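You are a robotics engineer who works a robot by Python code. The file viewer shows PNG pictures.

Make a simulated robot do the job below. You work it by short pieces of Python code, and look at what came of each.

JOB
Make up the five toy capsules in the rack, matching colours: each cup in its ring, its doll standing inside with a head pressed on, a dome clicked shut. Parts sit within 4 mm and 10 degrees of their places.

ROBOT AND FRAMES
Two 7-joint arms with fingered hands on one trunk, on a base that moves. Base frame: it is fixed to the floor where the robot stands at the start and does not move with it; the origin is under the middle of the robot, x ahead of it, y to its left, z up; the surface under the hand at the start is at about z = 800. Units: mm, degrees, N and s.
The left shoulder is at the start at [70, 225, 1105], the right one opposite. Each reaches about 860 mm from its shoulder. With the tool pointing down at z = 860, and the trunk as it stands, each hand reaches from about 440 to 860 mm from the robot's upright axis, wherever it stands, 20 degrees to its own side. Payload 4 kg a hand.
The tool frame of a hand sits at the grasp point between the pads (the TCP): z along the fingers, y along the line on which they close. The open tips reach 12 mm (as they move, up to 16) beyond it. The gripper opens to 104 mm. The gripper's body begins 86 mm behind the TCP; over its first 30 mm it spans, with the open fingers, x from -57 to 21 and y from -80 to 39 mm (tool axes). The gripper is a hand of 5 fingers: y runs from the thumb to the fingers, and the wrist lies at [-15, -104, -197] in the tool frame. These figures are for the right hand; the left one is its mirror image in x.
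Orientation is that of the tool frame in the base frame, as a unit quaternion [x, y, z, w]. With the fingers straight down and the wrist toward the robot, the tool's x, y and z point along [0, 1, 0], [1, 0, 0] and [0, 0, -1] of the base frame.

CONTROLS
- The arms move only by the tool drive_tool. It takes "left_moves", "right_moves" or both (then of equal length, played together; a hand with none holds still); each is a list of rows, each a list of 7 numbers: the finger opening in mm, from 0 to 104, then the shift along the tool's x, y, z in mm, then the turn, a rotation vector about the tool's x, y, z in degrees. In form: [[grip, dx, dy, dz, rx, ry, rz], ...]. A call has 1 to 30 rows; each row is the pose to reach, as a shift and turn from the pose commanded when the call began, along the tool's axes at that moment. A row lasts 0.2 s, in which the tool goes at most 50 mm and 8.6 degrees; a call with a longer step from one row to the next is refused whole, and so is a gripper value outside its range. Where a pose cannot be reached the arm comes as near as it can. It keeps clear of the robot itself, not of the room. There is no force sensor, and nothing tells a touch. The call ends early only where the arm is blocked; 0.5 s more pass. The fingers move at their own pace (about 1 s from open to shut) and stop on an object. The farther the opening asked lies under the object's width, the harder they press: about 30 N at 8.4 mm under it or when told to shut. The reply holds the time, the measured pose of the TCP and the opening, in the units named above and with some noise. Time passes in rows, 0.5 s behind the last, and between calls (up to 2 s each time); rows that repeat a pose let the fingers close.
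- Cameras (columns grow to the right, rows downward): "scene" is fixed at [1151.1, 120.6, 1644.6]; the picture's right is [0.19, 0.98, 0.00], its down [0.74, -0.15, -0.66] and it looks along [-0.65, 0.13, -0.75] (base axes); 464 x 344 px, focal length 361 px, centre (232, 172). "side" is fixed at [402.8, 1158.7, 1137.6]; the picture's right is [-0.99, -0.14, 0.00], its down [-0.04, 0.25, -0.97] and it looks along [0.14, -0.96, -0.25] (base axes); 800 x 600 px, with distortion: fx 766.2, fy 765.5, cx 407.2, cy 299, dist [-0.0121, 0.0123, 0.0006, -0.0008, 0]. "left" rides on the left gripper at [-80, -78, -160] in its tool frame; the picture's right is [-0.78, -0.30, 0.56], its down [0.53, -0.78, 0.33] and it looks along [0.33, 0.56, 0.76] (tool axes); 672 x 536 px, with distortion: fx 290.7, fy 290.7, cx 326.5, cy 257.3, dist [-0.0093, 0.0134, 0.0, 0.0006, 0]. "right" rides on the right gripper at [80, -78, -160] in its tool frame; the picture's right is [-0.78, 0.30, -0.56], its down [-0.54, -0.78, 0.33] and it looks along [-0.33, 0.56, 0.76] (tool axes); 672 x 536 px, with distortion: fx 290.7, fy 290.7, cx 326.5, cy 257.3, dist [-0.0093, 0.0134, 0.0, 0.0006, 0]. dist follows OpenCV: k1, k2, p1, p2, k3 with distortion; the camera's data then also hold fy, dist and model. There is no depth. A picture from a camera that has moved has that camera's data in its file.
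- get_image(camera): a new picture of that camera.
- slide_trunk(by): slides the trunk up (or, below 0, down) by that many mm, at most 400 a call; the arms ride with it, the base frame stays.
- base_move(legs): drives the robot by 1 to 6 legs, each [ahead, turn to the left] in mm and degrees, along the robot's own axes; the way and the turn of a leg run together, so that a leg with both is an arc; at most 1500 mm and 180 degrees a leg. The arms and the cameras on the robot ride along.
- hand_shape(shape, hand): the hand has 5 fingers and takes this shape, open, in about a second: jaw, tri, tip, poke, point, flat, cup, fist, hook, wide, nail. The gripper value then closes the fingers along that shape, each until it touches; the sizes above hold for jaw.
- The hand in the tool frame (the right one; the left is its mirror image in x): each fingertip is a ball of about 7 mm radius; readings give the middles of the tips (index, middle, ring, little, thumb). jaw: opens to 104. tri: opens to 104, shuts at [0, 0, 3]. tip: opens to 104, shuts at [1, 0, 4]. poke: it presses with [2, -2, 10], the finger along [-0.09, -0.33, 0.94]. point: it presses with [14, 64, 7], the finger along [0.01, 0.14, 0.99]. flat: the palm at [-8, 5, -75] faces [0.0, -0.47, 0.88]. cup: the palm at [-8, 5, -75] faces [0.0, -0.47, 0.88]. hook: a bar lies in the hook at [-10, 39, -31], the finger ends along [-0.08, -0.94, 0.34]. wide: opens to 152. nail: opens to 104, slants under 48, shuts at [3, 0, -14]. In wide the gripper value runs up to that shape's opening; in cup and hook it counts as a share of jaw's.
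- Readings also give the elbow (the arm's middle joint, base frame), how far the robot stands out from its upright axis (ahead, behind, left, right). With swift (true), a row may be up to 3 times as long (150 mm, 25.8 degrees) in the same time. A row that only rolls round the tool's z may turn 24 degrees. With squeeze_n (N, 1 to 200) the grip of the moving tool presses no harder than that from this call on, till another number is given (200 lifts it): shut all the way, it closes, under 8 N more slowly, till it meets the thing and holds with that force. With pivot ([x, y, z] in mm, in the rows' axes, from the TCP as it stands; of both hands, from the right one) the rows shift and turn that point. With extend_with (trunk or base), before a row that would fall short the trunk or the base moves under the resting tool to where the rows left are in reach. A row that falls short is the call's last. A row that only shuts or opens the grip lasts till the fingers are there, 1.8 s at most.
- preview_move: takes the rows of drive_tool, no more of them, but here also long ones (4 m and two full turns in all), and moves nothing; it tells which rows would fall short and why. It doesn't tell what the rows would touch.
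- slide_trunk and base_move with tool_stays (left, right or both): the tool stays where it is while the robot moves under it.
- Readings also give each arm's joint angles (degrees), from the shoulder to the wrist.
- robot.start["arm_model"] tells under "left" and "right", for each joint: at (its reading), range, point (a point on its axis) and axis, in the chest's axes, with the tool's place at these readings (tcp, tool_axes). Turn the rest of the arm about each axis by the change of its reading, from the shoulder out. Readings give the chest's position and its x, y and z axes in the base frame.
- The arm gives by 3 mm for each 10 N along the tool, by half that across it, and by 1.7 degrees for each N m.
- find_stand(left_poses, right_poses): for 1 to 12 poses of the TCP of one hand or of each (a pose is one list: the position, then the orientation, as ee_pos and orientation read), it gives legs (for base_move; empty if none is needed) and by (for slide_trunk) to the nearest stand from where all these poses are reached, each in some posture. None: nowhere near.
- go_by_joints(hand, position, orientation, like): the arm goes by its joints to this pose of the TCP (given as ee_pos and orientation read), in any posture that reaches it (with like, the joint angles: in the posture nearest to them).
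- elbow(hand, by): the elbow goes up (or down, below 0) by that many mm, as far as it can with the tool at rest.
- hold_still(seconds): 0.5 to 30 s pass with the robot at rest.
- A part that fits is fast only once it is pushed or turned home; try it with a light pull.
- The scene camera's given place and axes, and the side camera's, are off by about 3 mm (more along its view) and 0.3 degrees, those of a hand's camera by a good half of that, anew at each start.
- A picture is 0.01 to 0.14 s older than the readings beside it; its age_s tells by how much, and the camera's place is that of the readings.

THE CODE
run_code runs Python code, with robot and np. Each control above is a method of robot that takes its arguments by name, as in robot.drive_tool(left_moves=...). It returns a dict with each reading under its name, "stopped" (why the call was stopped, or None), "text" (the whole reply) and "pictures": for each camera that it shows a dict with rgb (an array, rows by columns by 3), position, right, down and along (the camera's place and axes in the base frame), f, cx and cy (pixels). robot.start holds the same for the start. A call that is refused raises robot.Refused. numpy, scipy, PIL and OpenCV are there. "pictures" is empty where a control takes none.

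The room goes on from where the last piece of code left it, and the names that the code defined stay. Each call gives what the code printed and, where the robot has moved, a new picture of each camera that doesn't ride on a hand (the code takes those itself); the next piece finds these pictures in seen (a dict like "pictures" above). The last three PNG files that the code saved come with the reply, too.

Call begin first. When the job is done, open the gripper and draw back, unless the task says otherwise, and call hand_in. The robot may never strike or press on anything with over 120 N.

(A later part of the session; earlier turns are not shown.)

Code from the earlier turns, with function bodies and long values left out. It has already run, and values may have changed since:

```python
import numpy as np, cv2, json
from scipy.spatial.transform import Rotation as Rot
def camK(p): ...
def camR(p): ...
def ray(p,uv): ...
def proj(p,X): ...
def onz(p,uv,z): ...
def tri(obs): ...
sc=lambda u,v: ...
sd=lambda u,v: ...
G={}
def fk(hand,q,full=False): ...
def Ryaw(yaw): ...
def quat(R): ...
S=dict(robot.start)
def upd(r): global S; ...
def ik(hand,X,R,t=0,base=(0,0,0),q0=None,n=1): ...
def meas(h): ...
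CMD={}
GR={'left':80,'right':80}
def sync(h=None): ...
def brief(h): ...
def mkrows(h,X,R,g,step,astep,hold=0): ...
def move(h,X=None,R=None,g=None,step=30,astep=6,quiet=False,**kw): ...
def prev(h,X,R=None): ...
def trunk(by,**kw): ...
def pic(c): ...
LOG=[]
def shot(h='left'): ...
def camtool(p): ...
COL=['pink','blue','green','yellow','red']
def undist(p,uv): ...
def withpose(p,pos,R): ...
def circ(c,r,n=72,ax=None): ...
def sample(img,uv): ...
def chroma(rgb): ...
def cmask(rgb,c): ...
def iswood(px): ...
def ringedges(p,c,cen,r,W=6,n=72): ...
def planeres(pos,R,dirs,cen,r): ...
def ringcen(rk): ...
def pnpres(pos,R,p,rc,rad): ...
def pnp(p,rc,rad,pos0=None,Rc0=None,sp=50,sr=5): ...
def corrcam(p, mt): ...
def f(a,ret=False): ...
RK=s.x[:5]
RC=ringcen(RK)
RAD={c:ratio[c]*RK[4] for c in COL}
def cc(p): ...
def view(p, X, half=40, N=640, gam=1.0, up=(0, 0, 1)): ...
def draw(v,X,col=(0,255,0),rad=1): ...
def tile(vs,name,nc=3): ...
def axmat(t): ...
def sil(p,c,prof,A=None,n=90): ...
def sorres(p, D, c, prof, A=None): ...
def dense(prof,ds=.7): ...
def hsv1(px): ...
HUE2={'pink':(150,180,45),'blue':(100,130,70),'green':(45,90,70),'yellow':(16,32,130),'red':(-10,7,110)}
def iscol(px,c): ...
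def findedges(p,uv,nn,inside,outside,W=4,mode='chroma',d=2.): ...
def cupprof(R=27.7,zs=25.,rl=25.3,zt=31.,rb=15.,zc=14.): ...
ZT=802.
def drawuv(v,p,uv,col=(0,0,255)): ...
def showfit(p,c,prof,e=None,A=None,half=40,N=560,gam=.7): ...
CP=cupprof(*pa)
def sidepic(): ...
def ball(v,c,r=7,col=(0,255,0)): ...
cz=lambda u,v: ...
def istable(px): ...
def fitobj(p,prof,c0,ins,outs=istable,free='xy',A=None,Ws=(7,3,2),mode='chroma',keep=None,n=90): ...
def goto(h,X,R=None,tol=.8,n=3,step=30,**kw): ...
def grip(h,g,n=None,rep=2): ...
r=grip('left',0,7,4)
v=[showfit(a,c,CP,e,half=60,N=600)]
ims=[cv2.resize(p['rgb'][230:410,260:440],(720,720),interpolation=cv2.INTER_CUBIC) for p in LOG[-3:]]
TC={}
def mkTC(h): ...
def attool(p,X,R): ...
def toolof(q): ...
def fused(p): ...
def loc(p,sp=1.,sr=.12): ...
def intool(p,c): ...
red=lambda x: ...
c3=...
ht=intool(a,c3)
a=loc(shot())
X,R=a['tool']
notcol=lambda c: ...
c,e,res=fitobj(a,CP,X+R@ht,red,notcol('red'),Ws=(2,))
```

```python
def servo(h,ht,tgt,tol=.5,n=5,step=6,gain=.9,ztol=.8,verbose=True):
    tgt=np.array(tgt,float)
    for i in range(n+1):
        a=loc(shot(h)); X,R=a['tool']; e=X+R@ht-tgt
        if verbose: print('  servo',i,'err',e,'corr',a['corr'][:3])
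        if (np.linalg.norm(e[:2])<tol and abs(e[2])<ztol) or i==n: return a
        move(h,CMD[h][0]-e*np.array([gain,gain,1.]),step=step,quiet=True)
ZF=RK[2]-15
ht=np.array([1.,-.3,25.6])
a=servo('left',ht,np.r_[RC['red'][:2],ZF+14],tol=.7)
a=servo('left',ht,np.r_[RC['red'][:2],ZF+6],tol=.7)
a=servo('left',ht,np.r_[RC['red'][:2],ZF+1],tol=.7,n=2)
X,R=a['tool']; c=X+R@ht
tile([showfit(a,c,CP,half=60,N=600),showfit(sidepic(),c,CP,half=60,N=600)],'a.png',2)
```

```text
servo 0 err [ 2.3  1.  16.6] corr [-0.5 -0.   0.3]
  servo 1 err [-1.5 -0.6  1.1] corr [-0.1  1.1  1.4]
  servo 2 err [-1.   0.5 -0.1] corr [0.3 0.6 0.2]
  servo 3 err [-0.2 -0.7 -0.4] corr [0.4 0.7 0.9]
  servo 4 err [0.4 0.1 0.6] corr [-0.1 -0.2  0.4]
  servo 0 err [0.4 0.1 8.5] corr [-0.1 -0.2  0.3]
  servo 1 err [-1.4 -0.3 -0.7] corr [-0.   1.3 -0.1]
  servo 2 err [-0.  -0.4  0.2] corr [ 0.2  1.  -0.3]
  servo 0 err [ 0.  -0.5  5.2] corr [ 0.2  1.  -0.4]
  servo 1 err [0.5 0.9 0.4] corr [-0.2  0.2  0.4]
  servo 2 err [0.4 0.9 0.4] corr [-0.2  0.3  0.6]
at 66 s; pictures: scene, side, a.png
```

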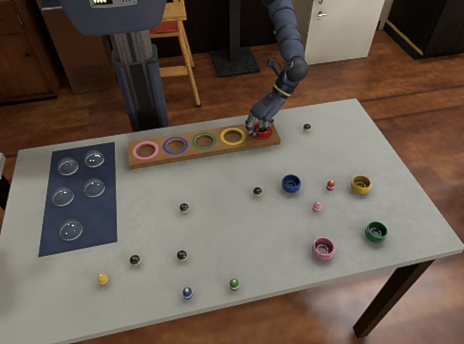

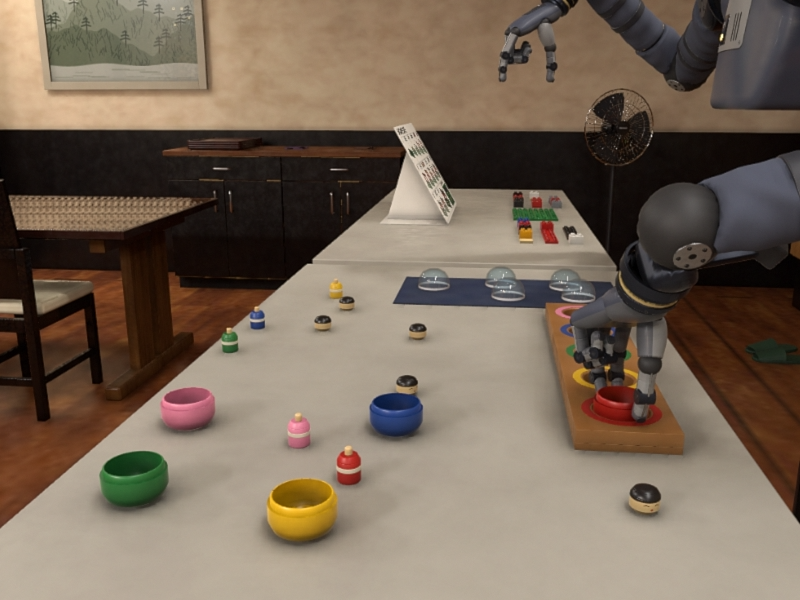

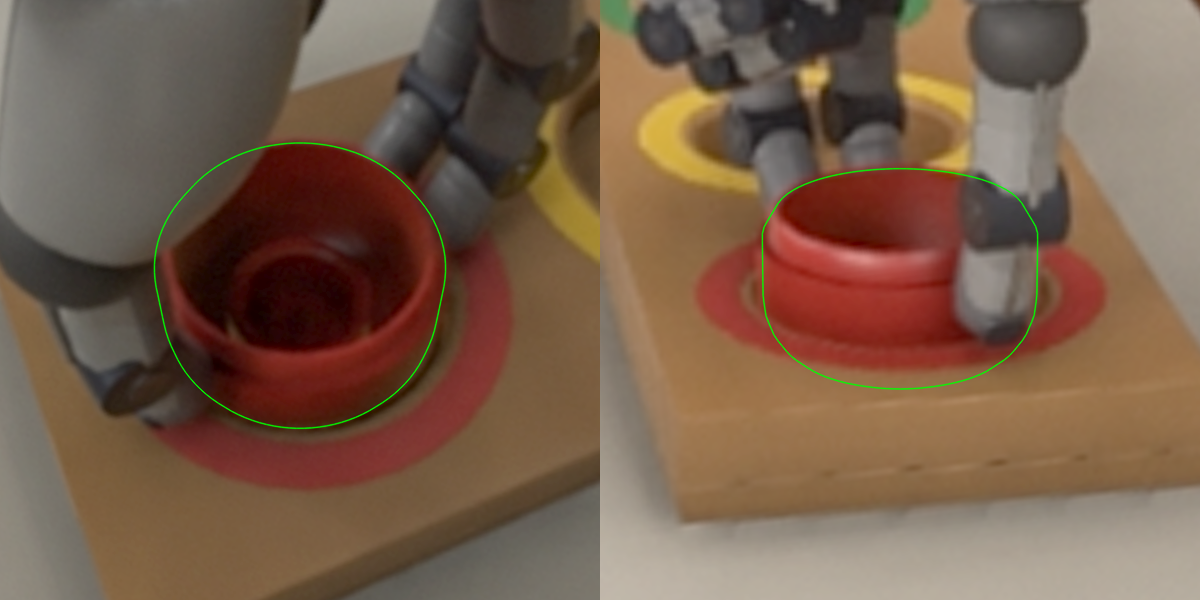

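```python
move('left',CMD['left'][0]-[0,0,1.2])
grip('left',68,rep=3)
move('left',CMD['left'][0]+[0,0,45],step=12)
a=loc(shot()); c=np.r_[RC['red'][:2],ZF]
tile([showfit(a,c,CP,half=45,N=600),showfit(sidepic(),c,CP,half=45,N=600)],'a.png',2)
```

```text
left pos [291.2 387.1 834.7] err [0.6 1.5 2.3] rot [ 0.2 -0.2  0.1] w 49.0 q [-35.  54.  12. 103.  92. -62. -82.] chest [-0.2, -0.6, 1304.6] t 66.0
grip 68 w 68.4 tips [[-9.3, 41.7, 3.8], [9.0, 41.8, 3.6], [-0.6, -42.2, 2.8]] [290.0, 386.4, 835.3]
left pos [290.  384.5 878.3] err [-0.6 -1.1  0.9] rot [ 0.  -0.2  0. ] w 68.4 q [-40.  56.  20. 110.  94. -64. -77.] chest [0.1, -0.3, 1304.5] t 68.9
at 69 s; pictures: scene, side, a.png
```

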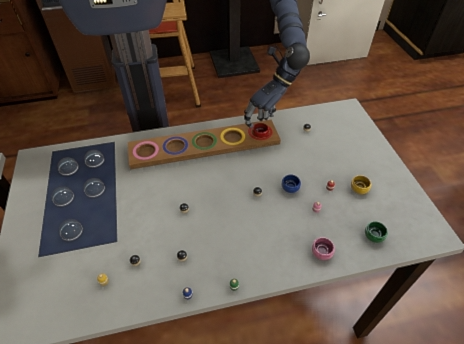

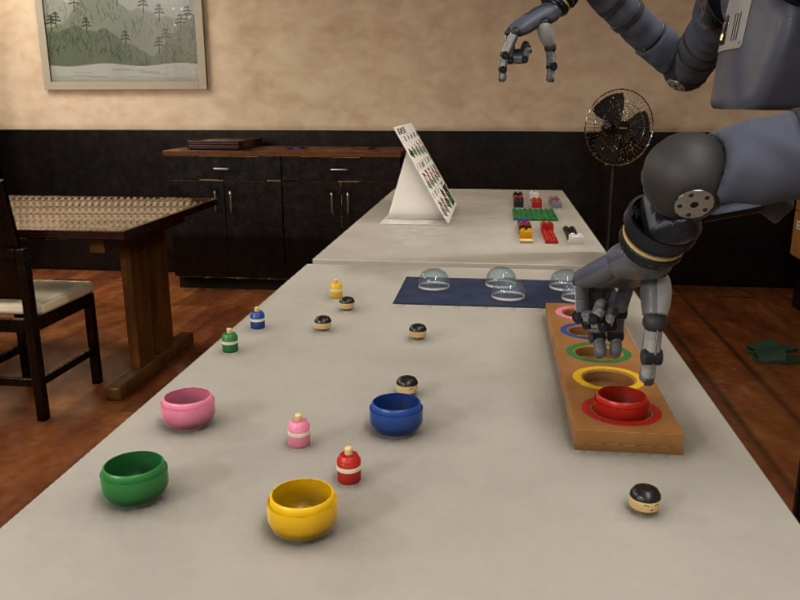

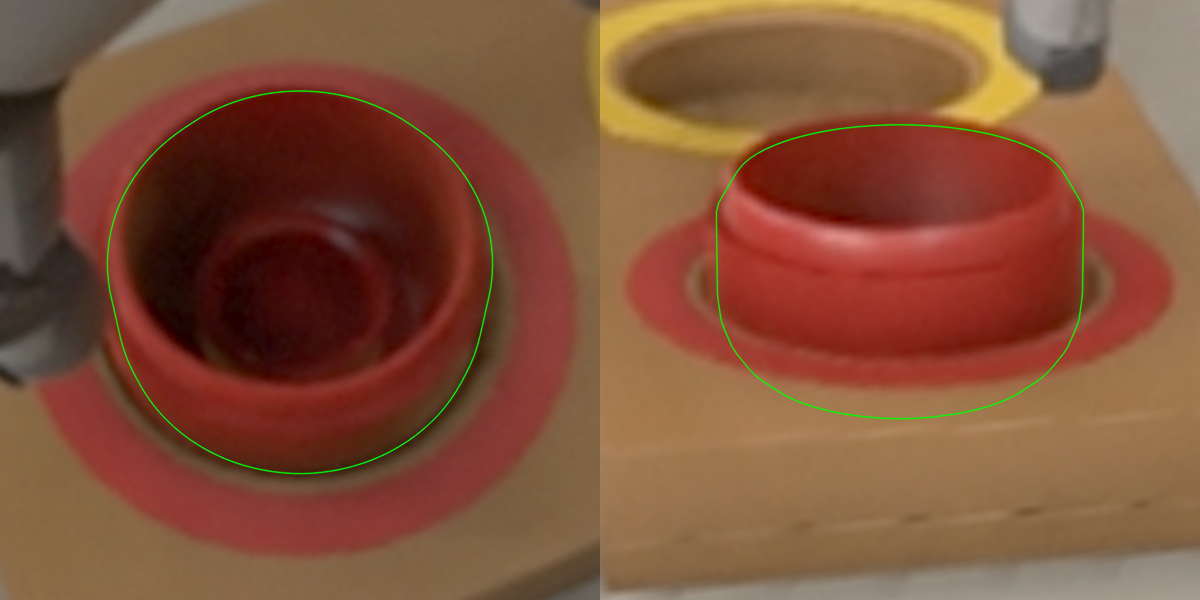

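```python
ZF=RK[2]-14
def yawof(R): return np.degrees(np.arctan2(R[1,1],R[0,1]))
def travel(h,X,yaw,z=900,g=None):
    X0=CMD[h][0]
    if X0[2]<z-1: move(h,np.r_[X0[:2],z],step=20,quiet=True)
    move(h,np.r_[X[:2],z],Ryaw(yaw),g=g,step=30,quiet=True)
def pickcup(col,yaw,h='left'):
    ins=lambda x:iscol(x,col); c=np.r_[G['cuprim_'+col][:2]+[2.3,-1.5],ZT]; off=np.array([.5,0.5,0])
    travel(h,c,yaw,890,g=76); R=CMD[h][1]
    move(h,np.r_[c[:2],868],step=15,quiet=True)
    a=fused(shot(h)); c,e,res=fitobj(a,CP,c,ins,Ws=(10,4,2)); print(c,res,len(e)); assert res<.4
    v=[showfit(a,c,CP,e,half=60,N=600)]
    for z,n in((852,1),(828,1),(828,1)):
        err=a['tool'][0]-CMD[h][0]
        move(h,np.r_[(c-R@off)[:2],z]-err*.7,step=10,quiet=True)
        a=fused(shot(h)); c,e,res=fitobj(a,CP,c,ins,Ws=(4,2)); print(c,res,len(e),intool(a,c)); assert res<.4
        it=intool(a,c)
        if z==828 and np.linalg.norm(it-[.5,.5,26])<1.3: break
    assert np.linalg.norm(it[:2])<3.5 and abs(it[2]-26)<2.2
    grip(h,62,7); grip(h,0,7,4); assert 46<S[h+'_width']<56
    move(h,CMD[h][0]+[0,0,55],step=10,quiet=True)
    a=fused(shot(h)); X,R=a['tool']; c,e,res=fitobj(a,CP,X+R@it,ins,Ws=(4,2)); c3,e,res=fitobj(a,CP,c,ins,free='xyz',Ws=(2,))
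    print('held',intool(a,c),intool(a,c3),res)
    tile(v+[showfit(a,c3,CP,e,half=60,N=600),showfit(sidepic(),c3,CP,half=60,N=600)],'a.png',3)
    return (intool(a,c)+intool(a,c3))/2
def placecup(col,ht,yaw,h='left'):
    travel(h,RC[col],yaw,895); R=CMD[h][1]
    move(h,np.r_[RC[col][:2],ZF+24]-R@ht,step=12,quiet=True)
    a=servo(h,ht,np.r_[RC[col][:2],ZF+18],tol=.9,ztol=2,n=3,gain=.7)
    a=servo(h,ht,np.r_[RC[col][:2],ZF+7],tol=.9,ztol=2,n=3,gain=.7)
    a=servo(h,ht,np.r_[RC[col][:2],ZF+.3],tol=1.2,ztol=1.,n=2,gain=.5)
    X,R=a['tool']; assert (X+R@ht)[2]<ZF+2.5
    grip(h,68,rep=3)
    move(h,CMD[h][0]+[0,0,45],step=12,quiet=True)
    a=loc(shot()); c=np.r_[RC[col][:2],ZF]
    tile([showfit(a,c,CP,half=45,N=600),showfit(sidepic(),c,CP,half=45,N=600)],'b.png',2)
ht=pickcup('blue',-40)
```

```text
[523.5 420.3 802. ] 0.17693982292650207 71
[525.  420.9 802. ] 0.1781294166158512 68 [ 1.2  1.4 50.8]
[524.2 420.5 802. ] 0.1497011868519577 45 [ 0.5  0.3 26.7]
grip 62 w 61.0 tips [[-9.3, 38.5, 3.6], [9.3, 37.9, 4.2], [-0.2, -39.0, 2.3]] [523.7, 420.2, 829.1]
grip 0 w 48.6 tips [[-8.7, 31.0, 4.4], [8.7, 32.5, 4.7], [-0.1, -32.9, 3.6]] [523.8, 420.2, 829.1]
held [ 0.8  0.1 26.7] [ 2.   1.5 28.8] 0.24505572105335854
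at 79 s; pictures: scene, side, a.png
```

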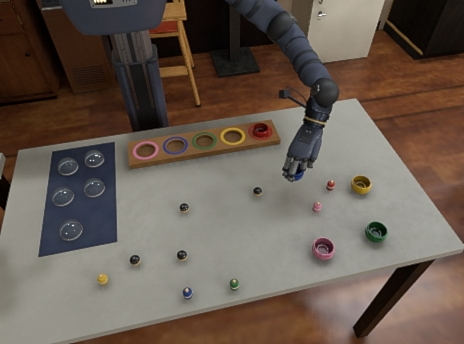

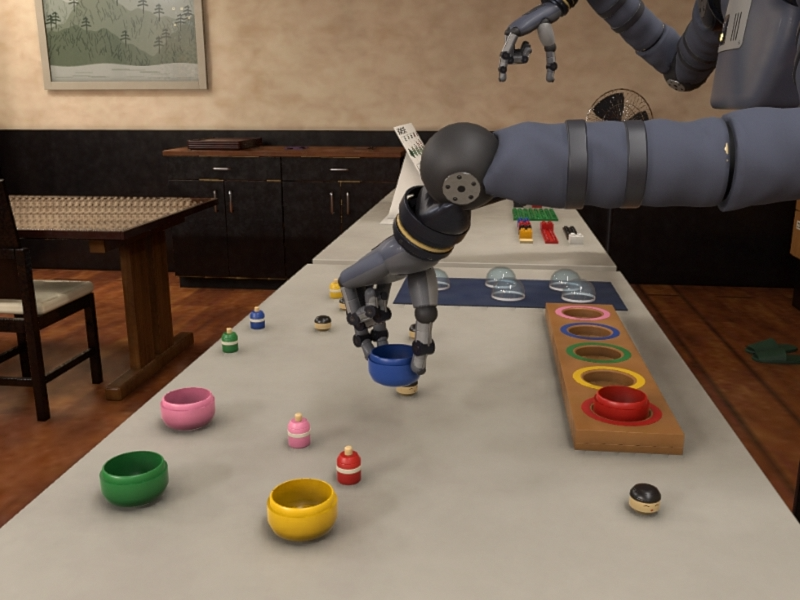

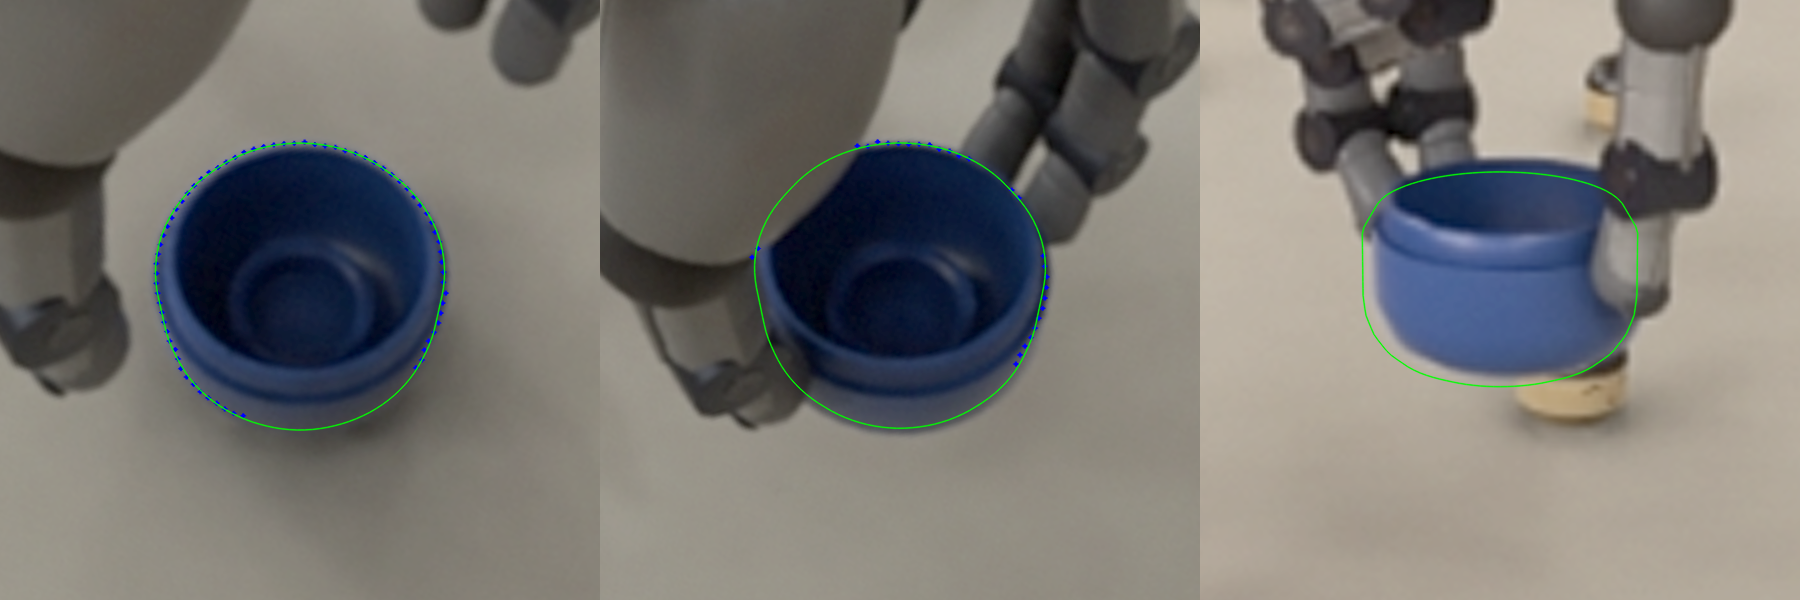

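```python
HUE2['blue']=(100,135,45)
placecup('blue',np.array([.8,.1,26.4]),-70)
```

```text
servo 0 err [-1.8 -1.1  6. ] corr [-0.6  0.3  0.3]
  servo 1 err [-0.3 -0.2  0.7] corr [-0.3 -0.5 -0.7]
  servo 0 err [-0.3 -0.1 11.7] corr [-0.2 -0.5 -0.6]
  servo 1 err [ 0.7 -0.8 -0.2] corr [ 0.6  0.9 -0.2]
  servo 2 err [ 0.8  0.  -0.4] corr [ 0.2 -0.1  0.2]
  servo 0 err [0.8 0.  6.3] corr [ 0.2 -0.1  0.2]
  servo 1 err [0.4 1.1 1. ] corr [ 0.6  0.5 -0.2]
  servo 2 err [ 0.4  0.8 -0.1] corr [ 0.1  0.7 -0.4]
grip 68 w 70.3 tips [[-8.1, 42.2, 3.5], [7.8, 41.1, 3.5], [0.0, -41.9, 2.9]] [299.2, 101.9, 836.9]
at 90 s; pictures: scene, side, b.png
```

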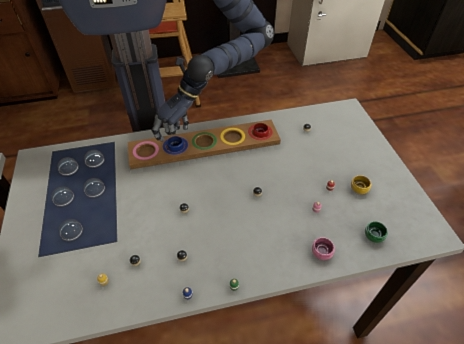

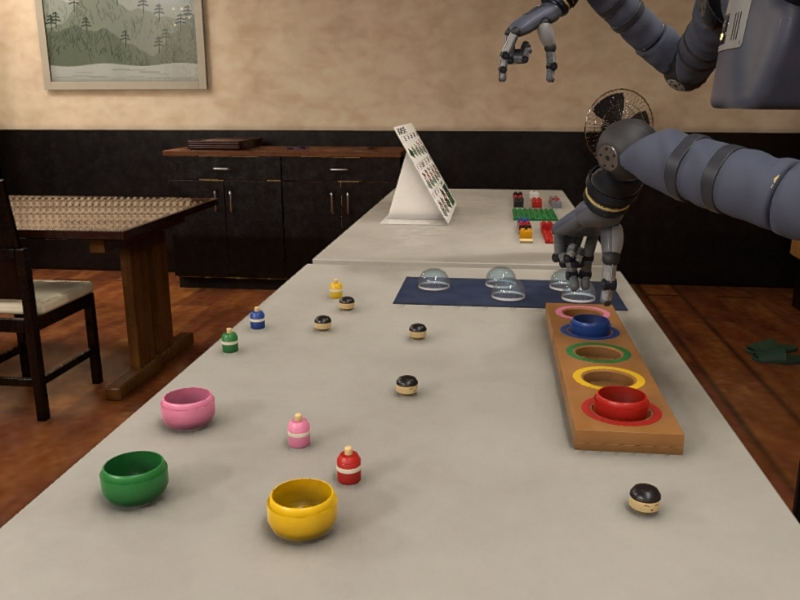

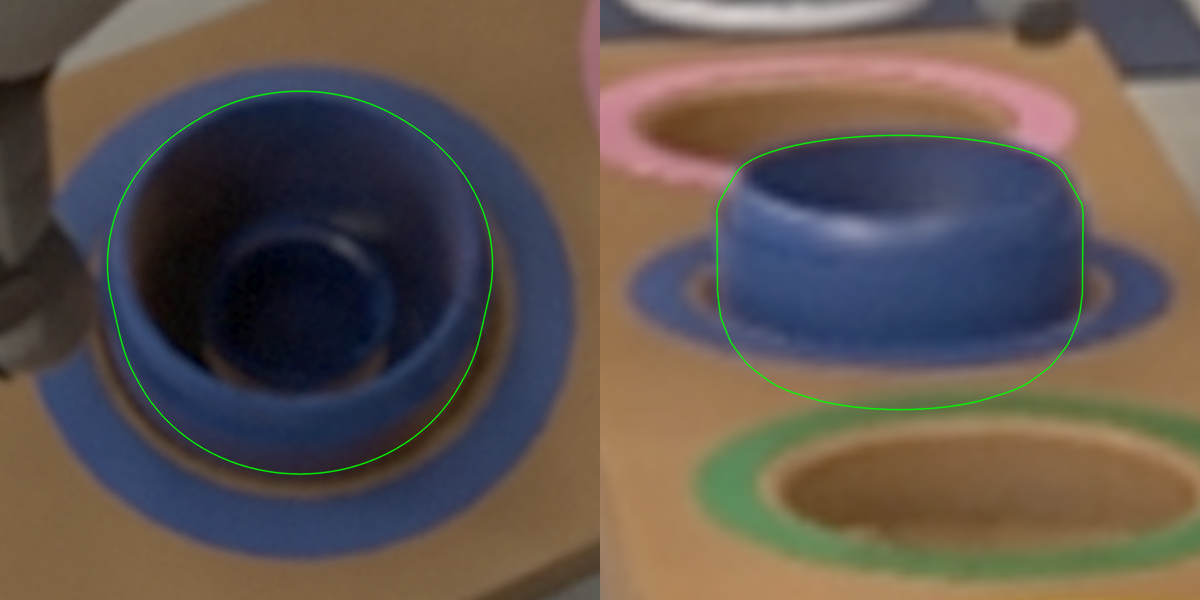

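```python
import inspect
def pickcup(col,yaw,h='left'):
    ins=lambda x:iscol(x,col); c=np.r_[G['cuprim_'+col][:2]+[2.3,-1.5],ZT]; off=np.array([.5,0.5,0])
    travel(h,c,yaw,890,g=76); R=CMD[h][1]
    move(h,np.r_[c[:2],868],step=15,quiet=True)
    a=fused(shot(h)); c,e,res=fitobj(a,CP,c,ins,Ws=(10,4,2)); print(c,res,len(e)); assert res<.4
    v=[showfit(a,c,CP,e,half=60,N=500)]
    for z,n in((852,1),(828,1),(828,1),(828,1)):
        err=a['tool'][0]-CMD[h][0]
        move(h,np.r_[(c-R@off)[:2],z]-err*.7,step=10,quiet=True)
        a=fused(shot(h)); c,e,res=fitobj(a,CP,c,ins,Ws=(4,2)); print(c,res,len(e),intool(a,c)); assert res<.4
        it=intool(a,c)
        if z==828 and np.linalg.norm(it-[.5,.5,26])<1.3: break
    assert np.linalg.norm(it[:2])<3.5 and abs(it[2]-26)<2.2
    grip(h,62,7); grip(h,0,7,4); assert 46<S[h+'_width']<56
    move(h,CMD[h][0]+[0,0,55],step=10,quiet=True)
    a=fused(shot(h)); X,R=a['tool']; c,e,res=fitobj(a,CP,X+R@it,ins,Ws=(4,2))
    print('held',intool(a,c),res,len(e)); assert res<.4 and np.linalg.norm(intool(a,c)-it)<4
    tile(v+[showfit(a,c,CP,e,half=60,N=500),showfit(sidepic(),c,CP,half=60,N=500)],'a.png',3)
    return intool(a,c)
travel('left',[480,400],-20,900)
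prev('left',[566,621,828],Ryaw(15))
ht=pickcup('yellow',15)
travel('left',[430,400],-40,895)
placecup('yellow',ht,-70)
```

```text
every row is in reach
left fingertips at the last pose, as now bent (base frame): [[607.0, 624.0, 824.0], [603.0, 639.0, 824.0], [553.0, 643.0, 884.0], [549.0, 654.0, 890.0], [525.0, 610.0, 825.0]]
[568.3 619.7 802. ] 0.16177879276343163 75
[568.4 620.3 802. ] 0.16011039360260113 74 [ 0.4  0.9 49.8]
[567.1 619.1 802. ] 0.11422454617175448 59 [-1.5  1.8 24. ]
[568.  619.5 802. ] 0.125300138071023 57 [ 0.8  1.3 27.1]
[568.  619.5 802. ] 0.12814957123394136 59 [ 0.5  1.5 26.8]
grip 62 w 63.8 tips [[-7.7, 38.1, 4.5], [9.0, 38.0, 3.6], [0.5, -39.0, 3.1]] [567.1, 618.3, 829.0]
grip 0 w 49.0 tips [[-9.2, 29.2, 4.4], [9.1, 31.1, 3.9], [-0.4, -33.7, 2.6]] [567.0, 618.4, 829.0]
held [ 0.7 -0.9 26.8] 0.13541873934947118 50
  servo 0 err [ 0.5 -0.5  6.8] corr [0. 0. 1.]
  servo 1 err [-0.7  1.  -0.8] corr [-0.7  0.3  0.5]
  servo 2 err [ 0.3 -0.4  0.1] corr [-0.4 -0.3  0.6]
  servo 0 err [ 0.3 -0.4 11.1] corr [-0.5 -0.3  0.6]
  servo 1 err [-0.8 -0.4  0.2] corr [ 0.6 -0.4  0.1]
  servo 0 err [-0.8 -0.4  6.9] corr [ 0.5 -0.4  0.1]
  servo 1 err [-0.5  0.1 -0.1] corr [-0.7  0.7  0.4]
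grip 68 w 68.2 tips [[-8.5, 41.7, 3.3], [8.7, 41.0, 4.0], [0.1, -42.1, 3.1]] [293.4, 290.5, 835.8]
at 115 s; pictures: scene, side, a.png, b.png
```

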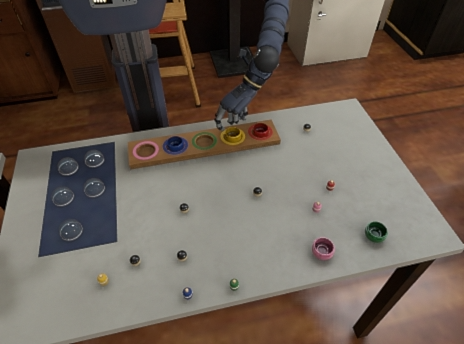

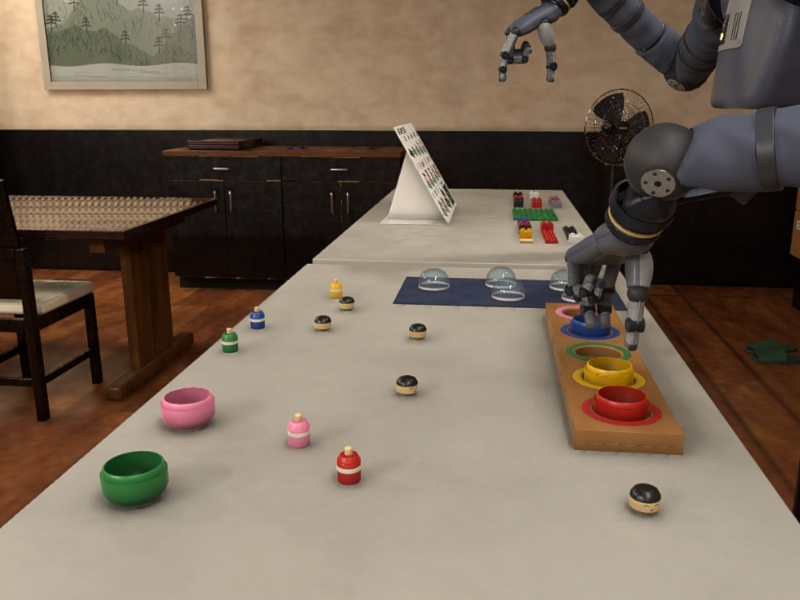

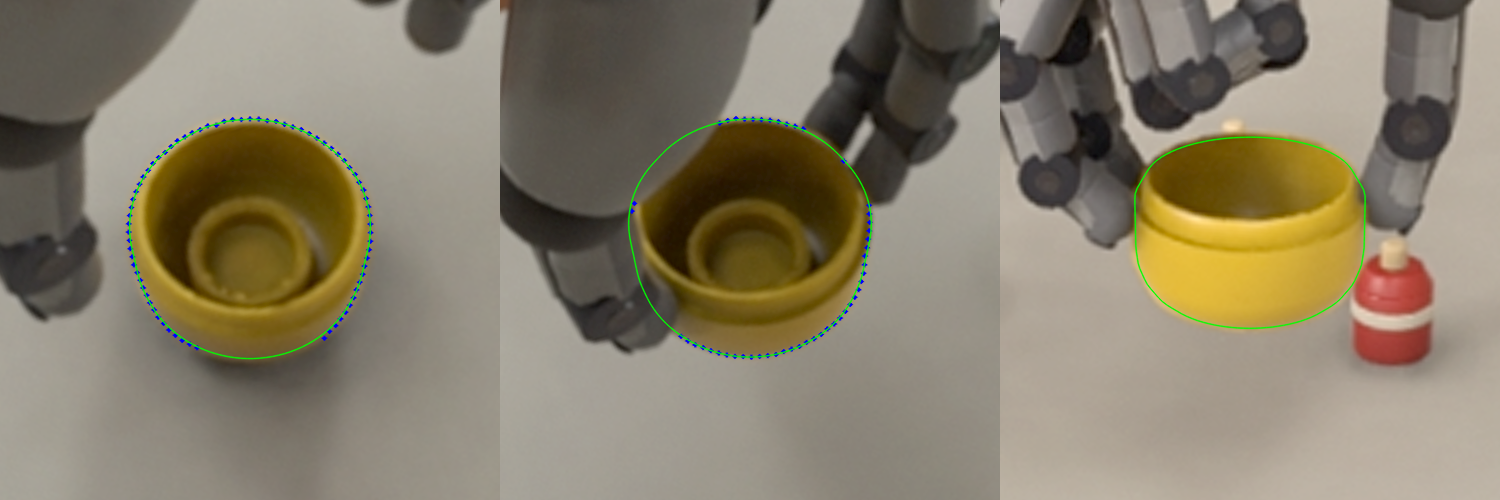

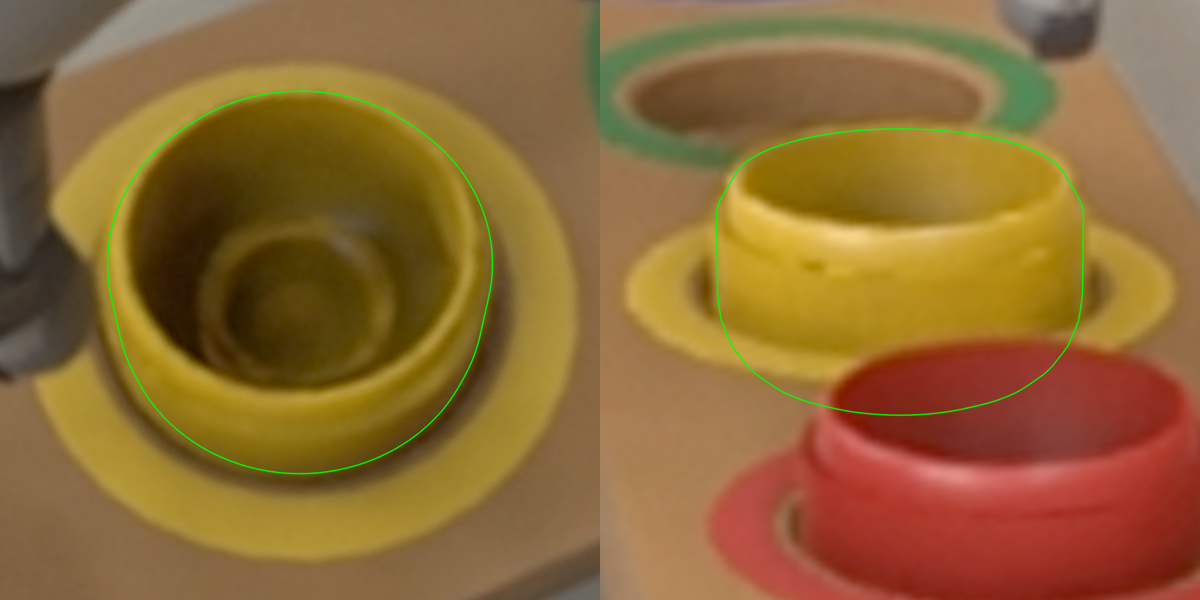

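```python
def trunk(by,stay='both'):
    r=upd(robot.slide_trunk(by=by,tool_stays=stay))
    for h in ['left','right']:
        X,R=meas(h); print(h,X,X-CMD[h][0],np.round(S[h+'_joint angles']),S[h+'_elbow'])
        CMD[h]=(X,CMD[h][1] if np.linalg.norm(Rot.from_matrix(R@CMD[h][1].T).as_rotvec(degrees=True))<.8 else R)
    print('chest',S['chest position'])
travel('left',[560,380],0,900)
trunk(-150)
prev('left',[745,437,828],Ryaw(12))
ht=pickcup('pink',12)
```

```text
left [558.5 381.4 900.9] [-1.5  1.4  0.9] [ 25.  43.  -4. 104.  41. -86.  13.] [187.6, 451.2, 944.1]
right [ 400.3 -378.7 1181.3] [0.3 1.3 1.3] [  2.  96.  39. 114. 107. -87.  11.] [84.1, -551.5, 1202.1]
chest [0.1, -0.0, 1154.3]
every row is in reach
left fingertips at the last pose, as now bent (base frame): [[787.0, 438.0, 824.0], [784.0, 454.0, 824.0], [733.0, 460.0, 884.0], [730.0, 472.0, 890.0], [704.0, 428.0, 825.0]]
[747.  436.2 802. ] 0.2273127838506165 78
[746.6 436.  802. ] 0.22446177442254373 82 [-1.1 -0.5 49.1]
[745.8 435.1 802. ] 0.08764225896229534 62 [-0.6 -0.2 24.6]
[746.6 435.2 802. ] 0.14467025951129933 65 [-0.2  0.8 25.6]
grip 62 w 61.7 tips [[-8.4, 37.4, 3.9], [9.2, 38.2, 4.1], [0.0, -39.0, 3.4]] [746.3, 435.4, 828.4]
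grip 0 w 49.1 tips [[-9.4, 29.7, 4.3], [8.7, 31.0, 3.9], [0.0, -33.7, 2.6]] [746.3, 435.4, 828.3]
held [-0.2 -0.5 25.6] 0.27464534027877086 55
at 131 s; pictures: scene, side, a.png
```

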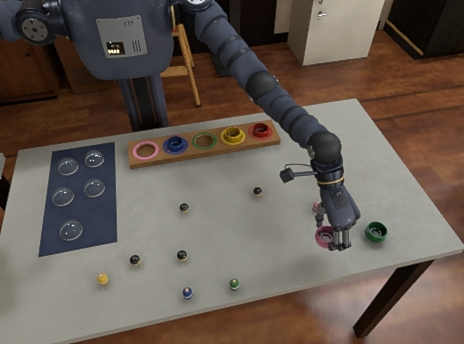

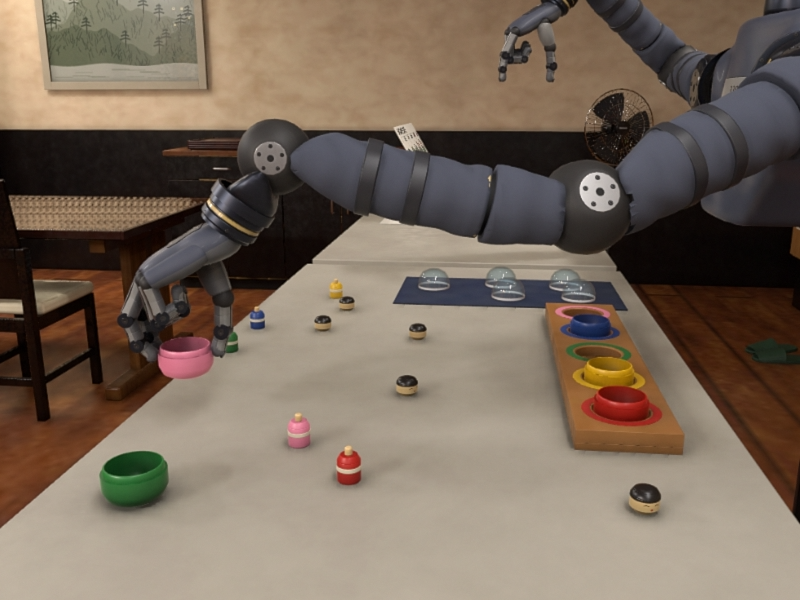

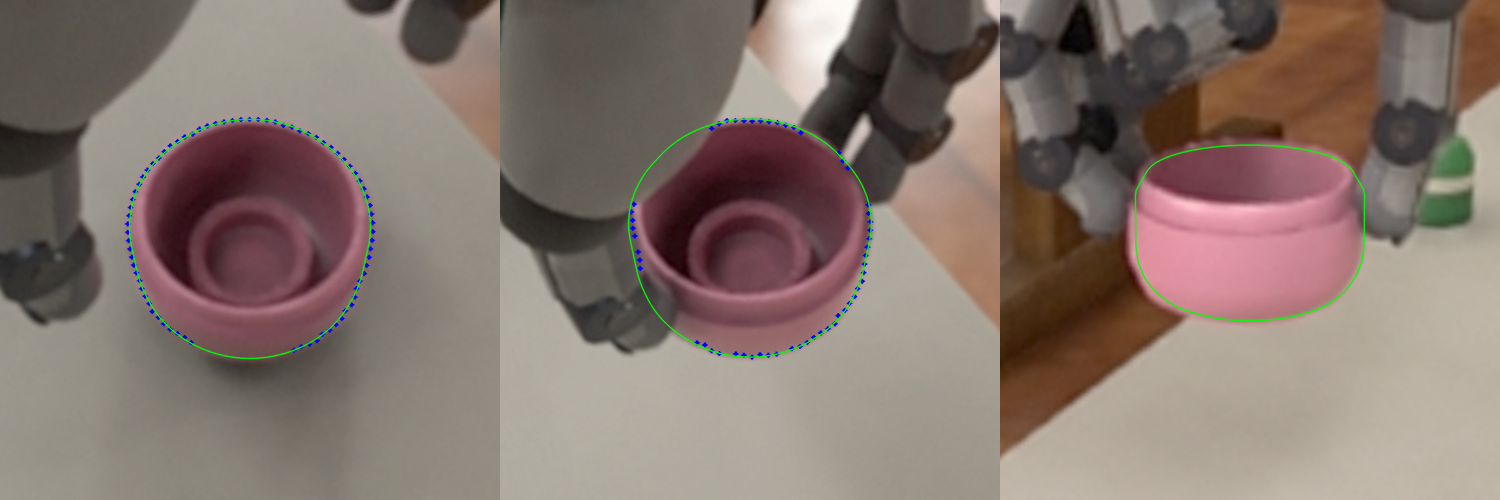

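```python
travel('left',[600,330],0,910)
trunk(150)
travel('left',[430,200],-45,900)
placecup('pink',ht,-70)
```

```text
left [599.9 328.5 906.7] [-0.1 -1.5 -3.3] [ 22.  32. -14.  89.  28. -67.  12.] [197.0, 392.3, 1050.1]
right [ 401.  -380.6 1179.1] [ 0.7 -1.9 -2.2] [ -7.  70.  36. 127.  84. -88.   8.] [74.4, -536.9, 1202.3]
chest [-0.2, 0.6, 1301.7]
  servo 0 err [-0.9 -1.4  7. ] corr [ 0.3 -1.  -0.1]
  servo 1 err [-0.3  0.5 -1. ] corr [-0.2 -0.5  0.8]
  servo 0 err [-0.3  0.5 10. ] corr [-0.2 -0.5  0.8]
  servo 1 err [-0.3  0.5  1.9] corr [-0.6 -1.2  0.3]
  servo 0 err [-0.3  0.6  8.6] corr [-0.5 -1.4  0.3]
  servo 1 err [ 0.  -0.2  0.7] corr [-0.6 -0.7 -0.2]
grip 68 w 69.1 tips [[-8.9, 41.4, 3.6], [9.1, 41.4, 3.2], [0.0, -42.3, 2.6]] [303.4, 5.0, 835.6]
at 147 s; pictures: scene, side, b.png
```

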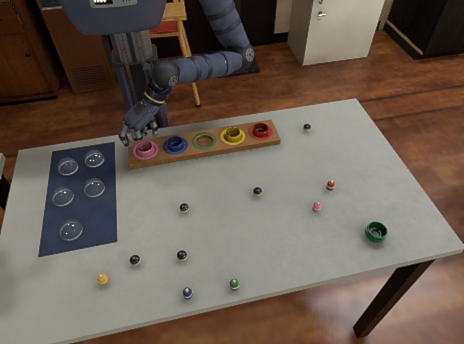

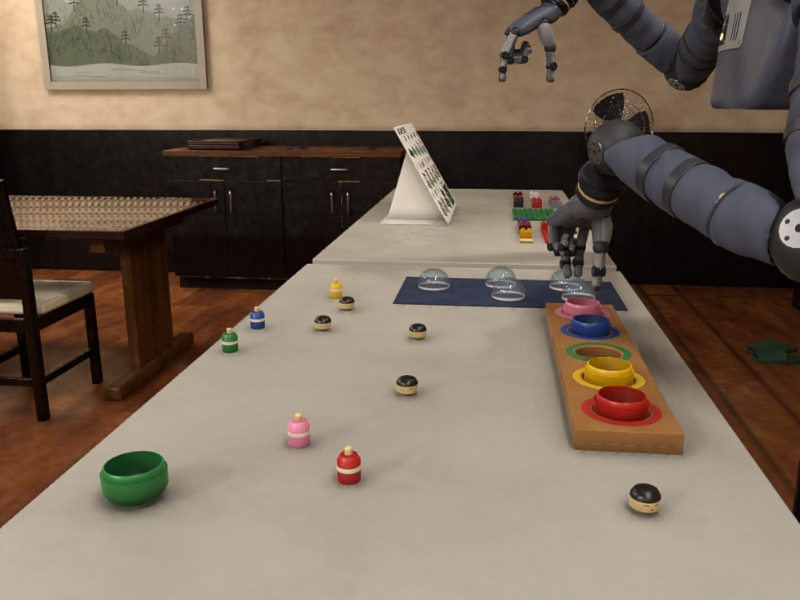

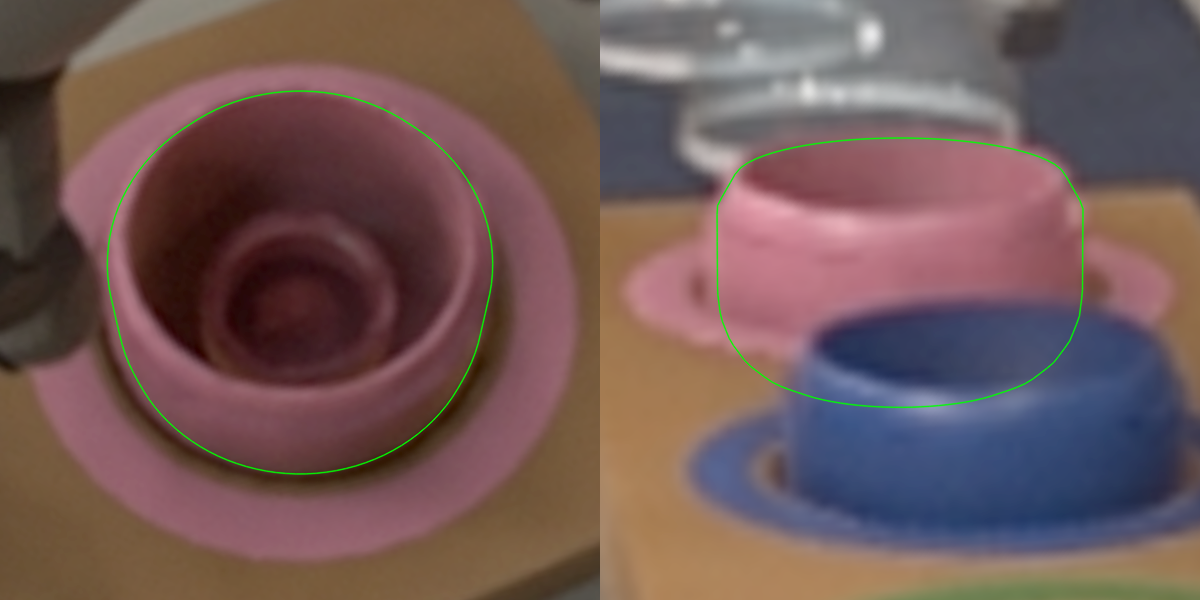

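```python
travel('left',[430,200],-45,920)
travel('left',[480,480],10,930)
def base(legs,stay=None):
    kw={} if stay is None else {'tool_stays':stay}
    r=upd(robot.base_move(legs=legs,**kw)); print(S['robot x, y, heading'],S['chest position'])
    for h in ['left','right']:
        X,R=meas(h); y=yawof(R); Rn=Ryaw(y)
        CMD[h]=(X,Rn if np.linalg.norm(Rot.from_matrix(R@Rn.T).as_rotvec(degrees=True))<.8 else R); print(h,X,y)
base([[0,-20]])
a=loc(shot(),sp=5,sr=.5); print(a['corr'],{k:len(v) for k,v in a['E'].items()})
travel('left',[620,480],20,920)
trunk(-170)
prev('left',[727,590,828],Ryaw(30))
```

```text
[3.6, 0.5, -19.1] [-0.3, -1.5, 1305.1]
left [613.1 294.4 930.8] -9.406433509151235
right [ 250.7 -491.2 1181. ] 0.567048831378734
[0. 0. 0. 0. 0. 0.] {'pink': 0, 'blue': 0, 'green': 0, 'yellow': 0, 'red': 0}
left [622.1 480.4 923.1] [2.1 0.4 3.1] [ -8.  63.  36.  95.  46. -82.  24.] [234.8, 473.2, 991.7]
right [ 251.2 -490.8 1180.3] [ 0.5  0.4 -0.7] [  2.  99.  40. 111. 109. -87.  10.] [-102.3, -543.4, 1199.4]
chest [0.0, -0.2, 1136.1]
every row is in reach
left fingertips at the last pose, as now bent (base frame): [[767.0, 602.0, 824.0], [758.0, 618.0, 824.0], [708.0, 607.0, 883.0], [702.0, 616.0, 890.0], [691.0, 568.0, 825.0]]
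at 160 s; pictures: scene, side
```

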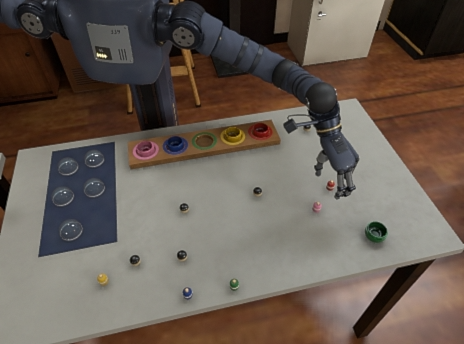

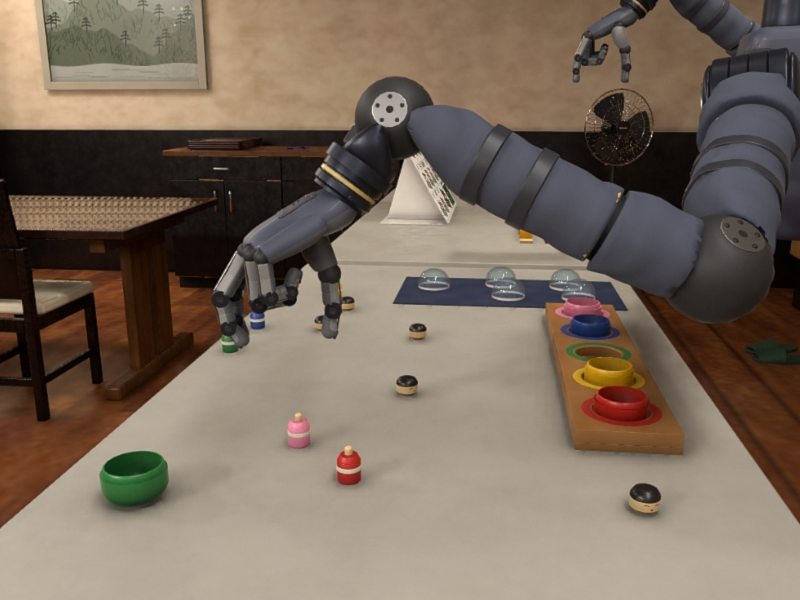

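```python
ht=pickcup('green',30)
travel('left',[620,480],20,930)
trunk(170)
travel('left',[600,280],-10,930)
base([[0,19]])
travel('left',[400,280],-50,900)
a=loc(shot(),sp=5,sr=.5); print(a['corr'],{k:len(v) for k,v in a['E'].items()})
```

```text
[727.7 591.8 802. ] 0.13729187343007793 69
[727.  591.2 802. ] 0.14002055418246961 68 [ 0.4  0.  49. ]
[727.6 591.6 802. ] 0.15469201269692714 48 [ 1.3  1.9 25.9]
[727.7 591.3 802. ] 0.15511172204551255 47 [-0.1  1.1 25.2]
grip 62 w 63.3 tips [[-9.3, 38.0, 3.8], [9.1, 37.1, 4.6], [-0.2, -38.8, 2.7]] [728.1, 591.0, 827.1]
grip 0 w 48.7 tips [[-8.3, 29.6, 4.3], [9.0, 30.8, 3.7], [0.0, -33.1, 3.2]] [728.1, 591.1, 827.0]
held [ 0.2 -0.7 25.2] 0.12245724910731874 46
left [621.2 479.5 929. ] [ 1.2 -0.5 -1. ] [-11.  50.  26.  86.  37. -62.  22.] [207.7, 436.2, 1099.9]
right [ 251.  -490.6 1178.9] [-0.2  0.2 -1.4] [ -6.  70.  35. 127.  84. -88.   8.] [-109.1, -533.0, 1199.7]
chest [-0.1, -0.7, 1304.5]
[-2.2, 3.3, 0.1] [-0.1, -1.0, 1304.9]
left [469.8 463.8 928.3] 9.655022108289051
right [ 401.8 -380.6 1180.2] 20.110017530856954
[-1.6 -0.7  0.4  0.1 -0.2  0.2] {'pink': 50, 'blue': 72, 'green': 72, 'yellow': 72, 'red': 24}
at 181 s; pictures: scene, side, a.png
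```

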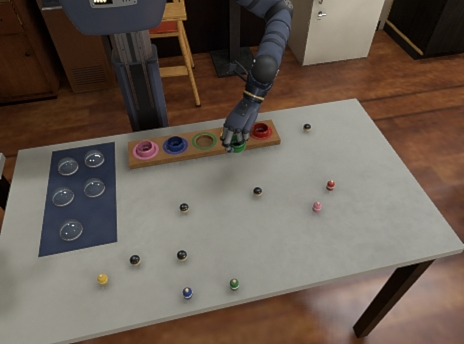

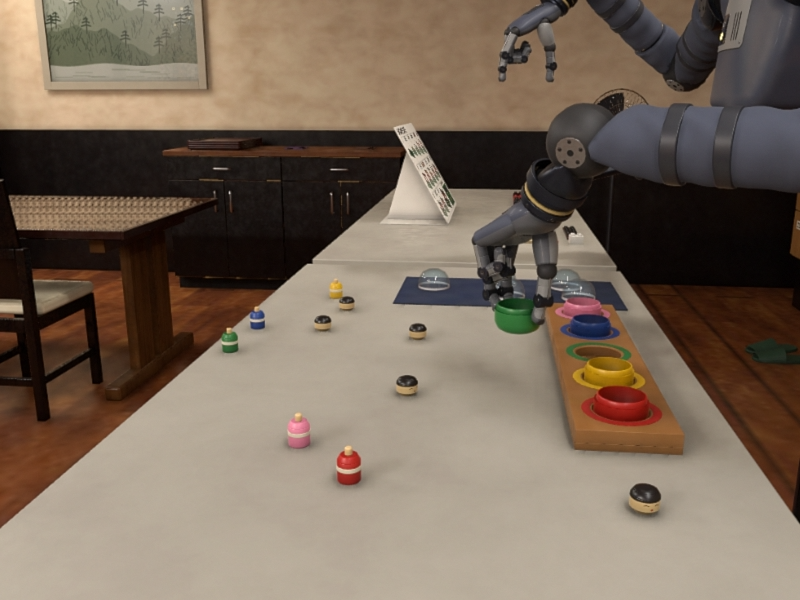

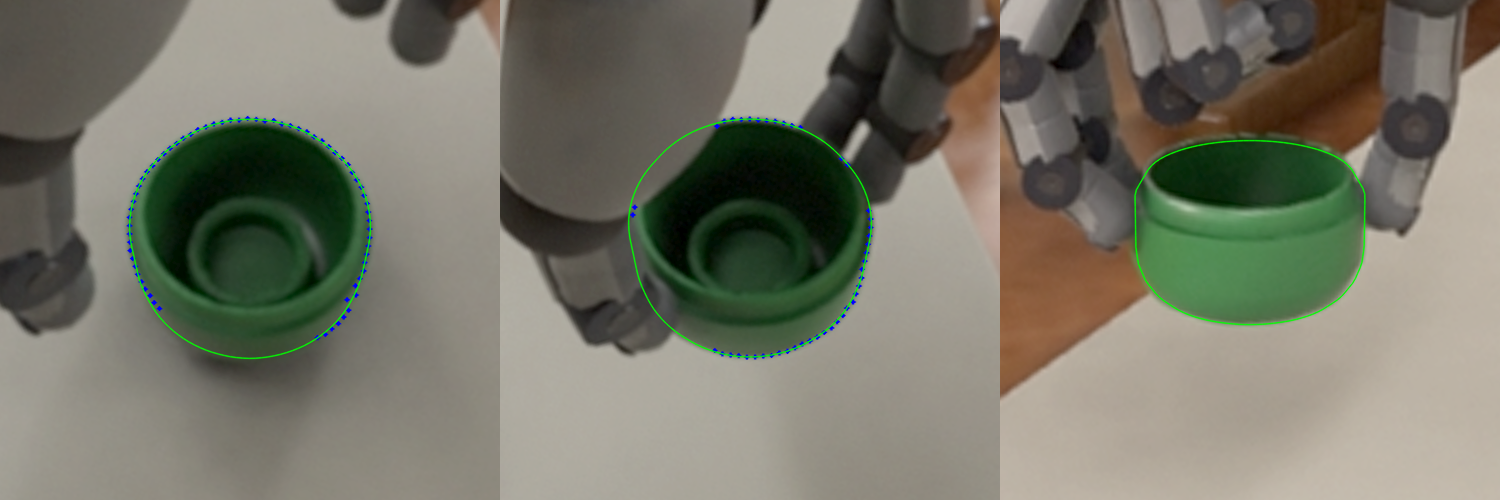

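```python
placecup('green',ht+[0,0,.4],-70)
travel('left',[430,330],-40,900)
upd(robot.hand_shape(shape='tip',hand='left')); GR['left']=104
move('left',[540,500,870],Ryaw(-20),g=60)
D1=[fused(shot())]
move('left',[548,533,850],Ryaw(20),g=60)
D1.append(fused(shot()))
sp=sidepic()
vs=[view(p,[549,533,818],25,600,.7) for p in D1+[sp]]+[view(p,[615,467,818],25,600,.7) for p in D1+[sp]]
tile(vs,'a.png',3)
```

```text
servo 0 err [-0.6 -1.7  4.1] corr [ 0.9 -0.7  0.3]
  servo 1 err [-0.2 -0.4 -0.2] corr [ 0.   0.1 -0.4]
  servo 0 err [-0.2 -0.4 10.8] corr [ 0.1  0.1 -0.4]
  servo 1 err [-0.1 -0.7  0.8] corr [ 0.2 -0.2  0.1]
  servo 0 err [-0.1 -0.7  7.5] corr [ 0.2 -0.2  0.1]
  servo 1 err [-0.4 -0.3 -0.5] corr [-0.7 -0.1  0.1]
grip 68 w 66.8 tips [[-9.1, 40.3, 3.8], [7.7, 40.9, 3.0], [-0.3, -42.5, 3.0]] [296.3, 195.5, 834.5]
left pos [540.6 497.1 869.7] err [ 0.6 -2.9 -0.3] rot [-0.1 -0.2 -0. ] w 59.3 q [ 16.  49.  -8.  69.  72. -55. -39.] chest [0.3, 1.3, 1303.9] t 193.6
left pos [547.7 532.6 851. ] err [-0.3 -0.4  1. ] rot [ 0.1 -0.3 -0. ] w 60.1 q [ 13.  44.  -4.  74.  34. -51.  15.] chest [0.0, 1.0, 1303.9] t 195.6
at 196 s; pictures: scene, side, b.png, a.png
```

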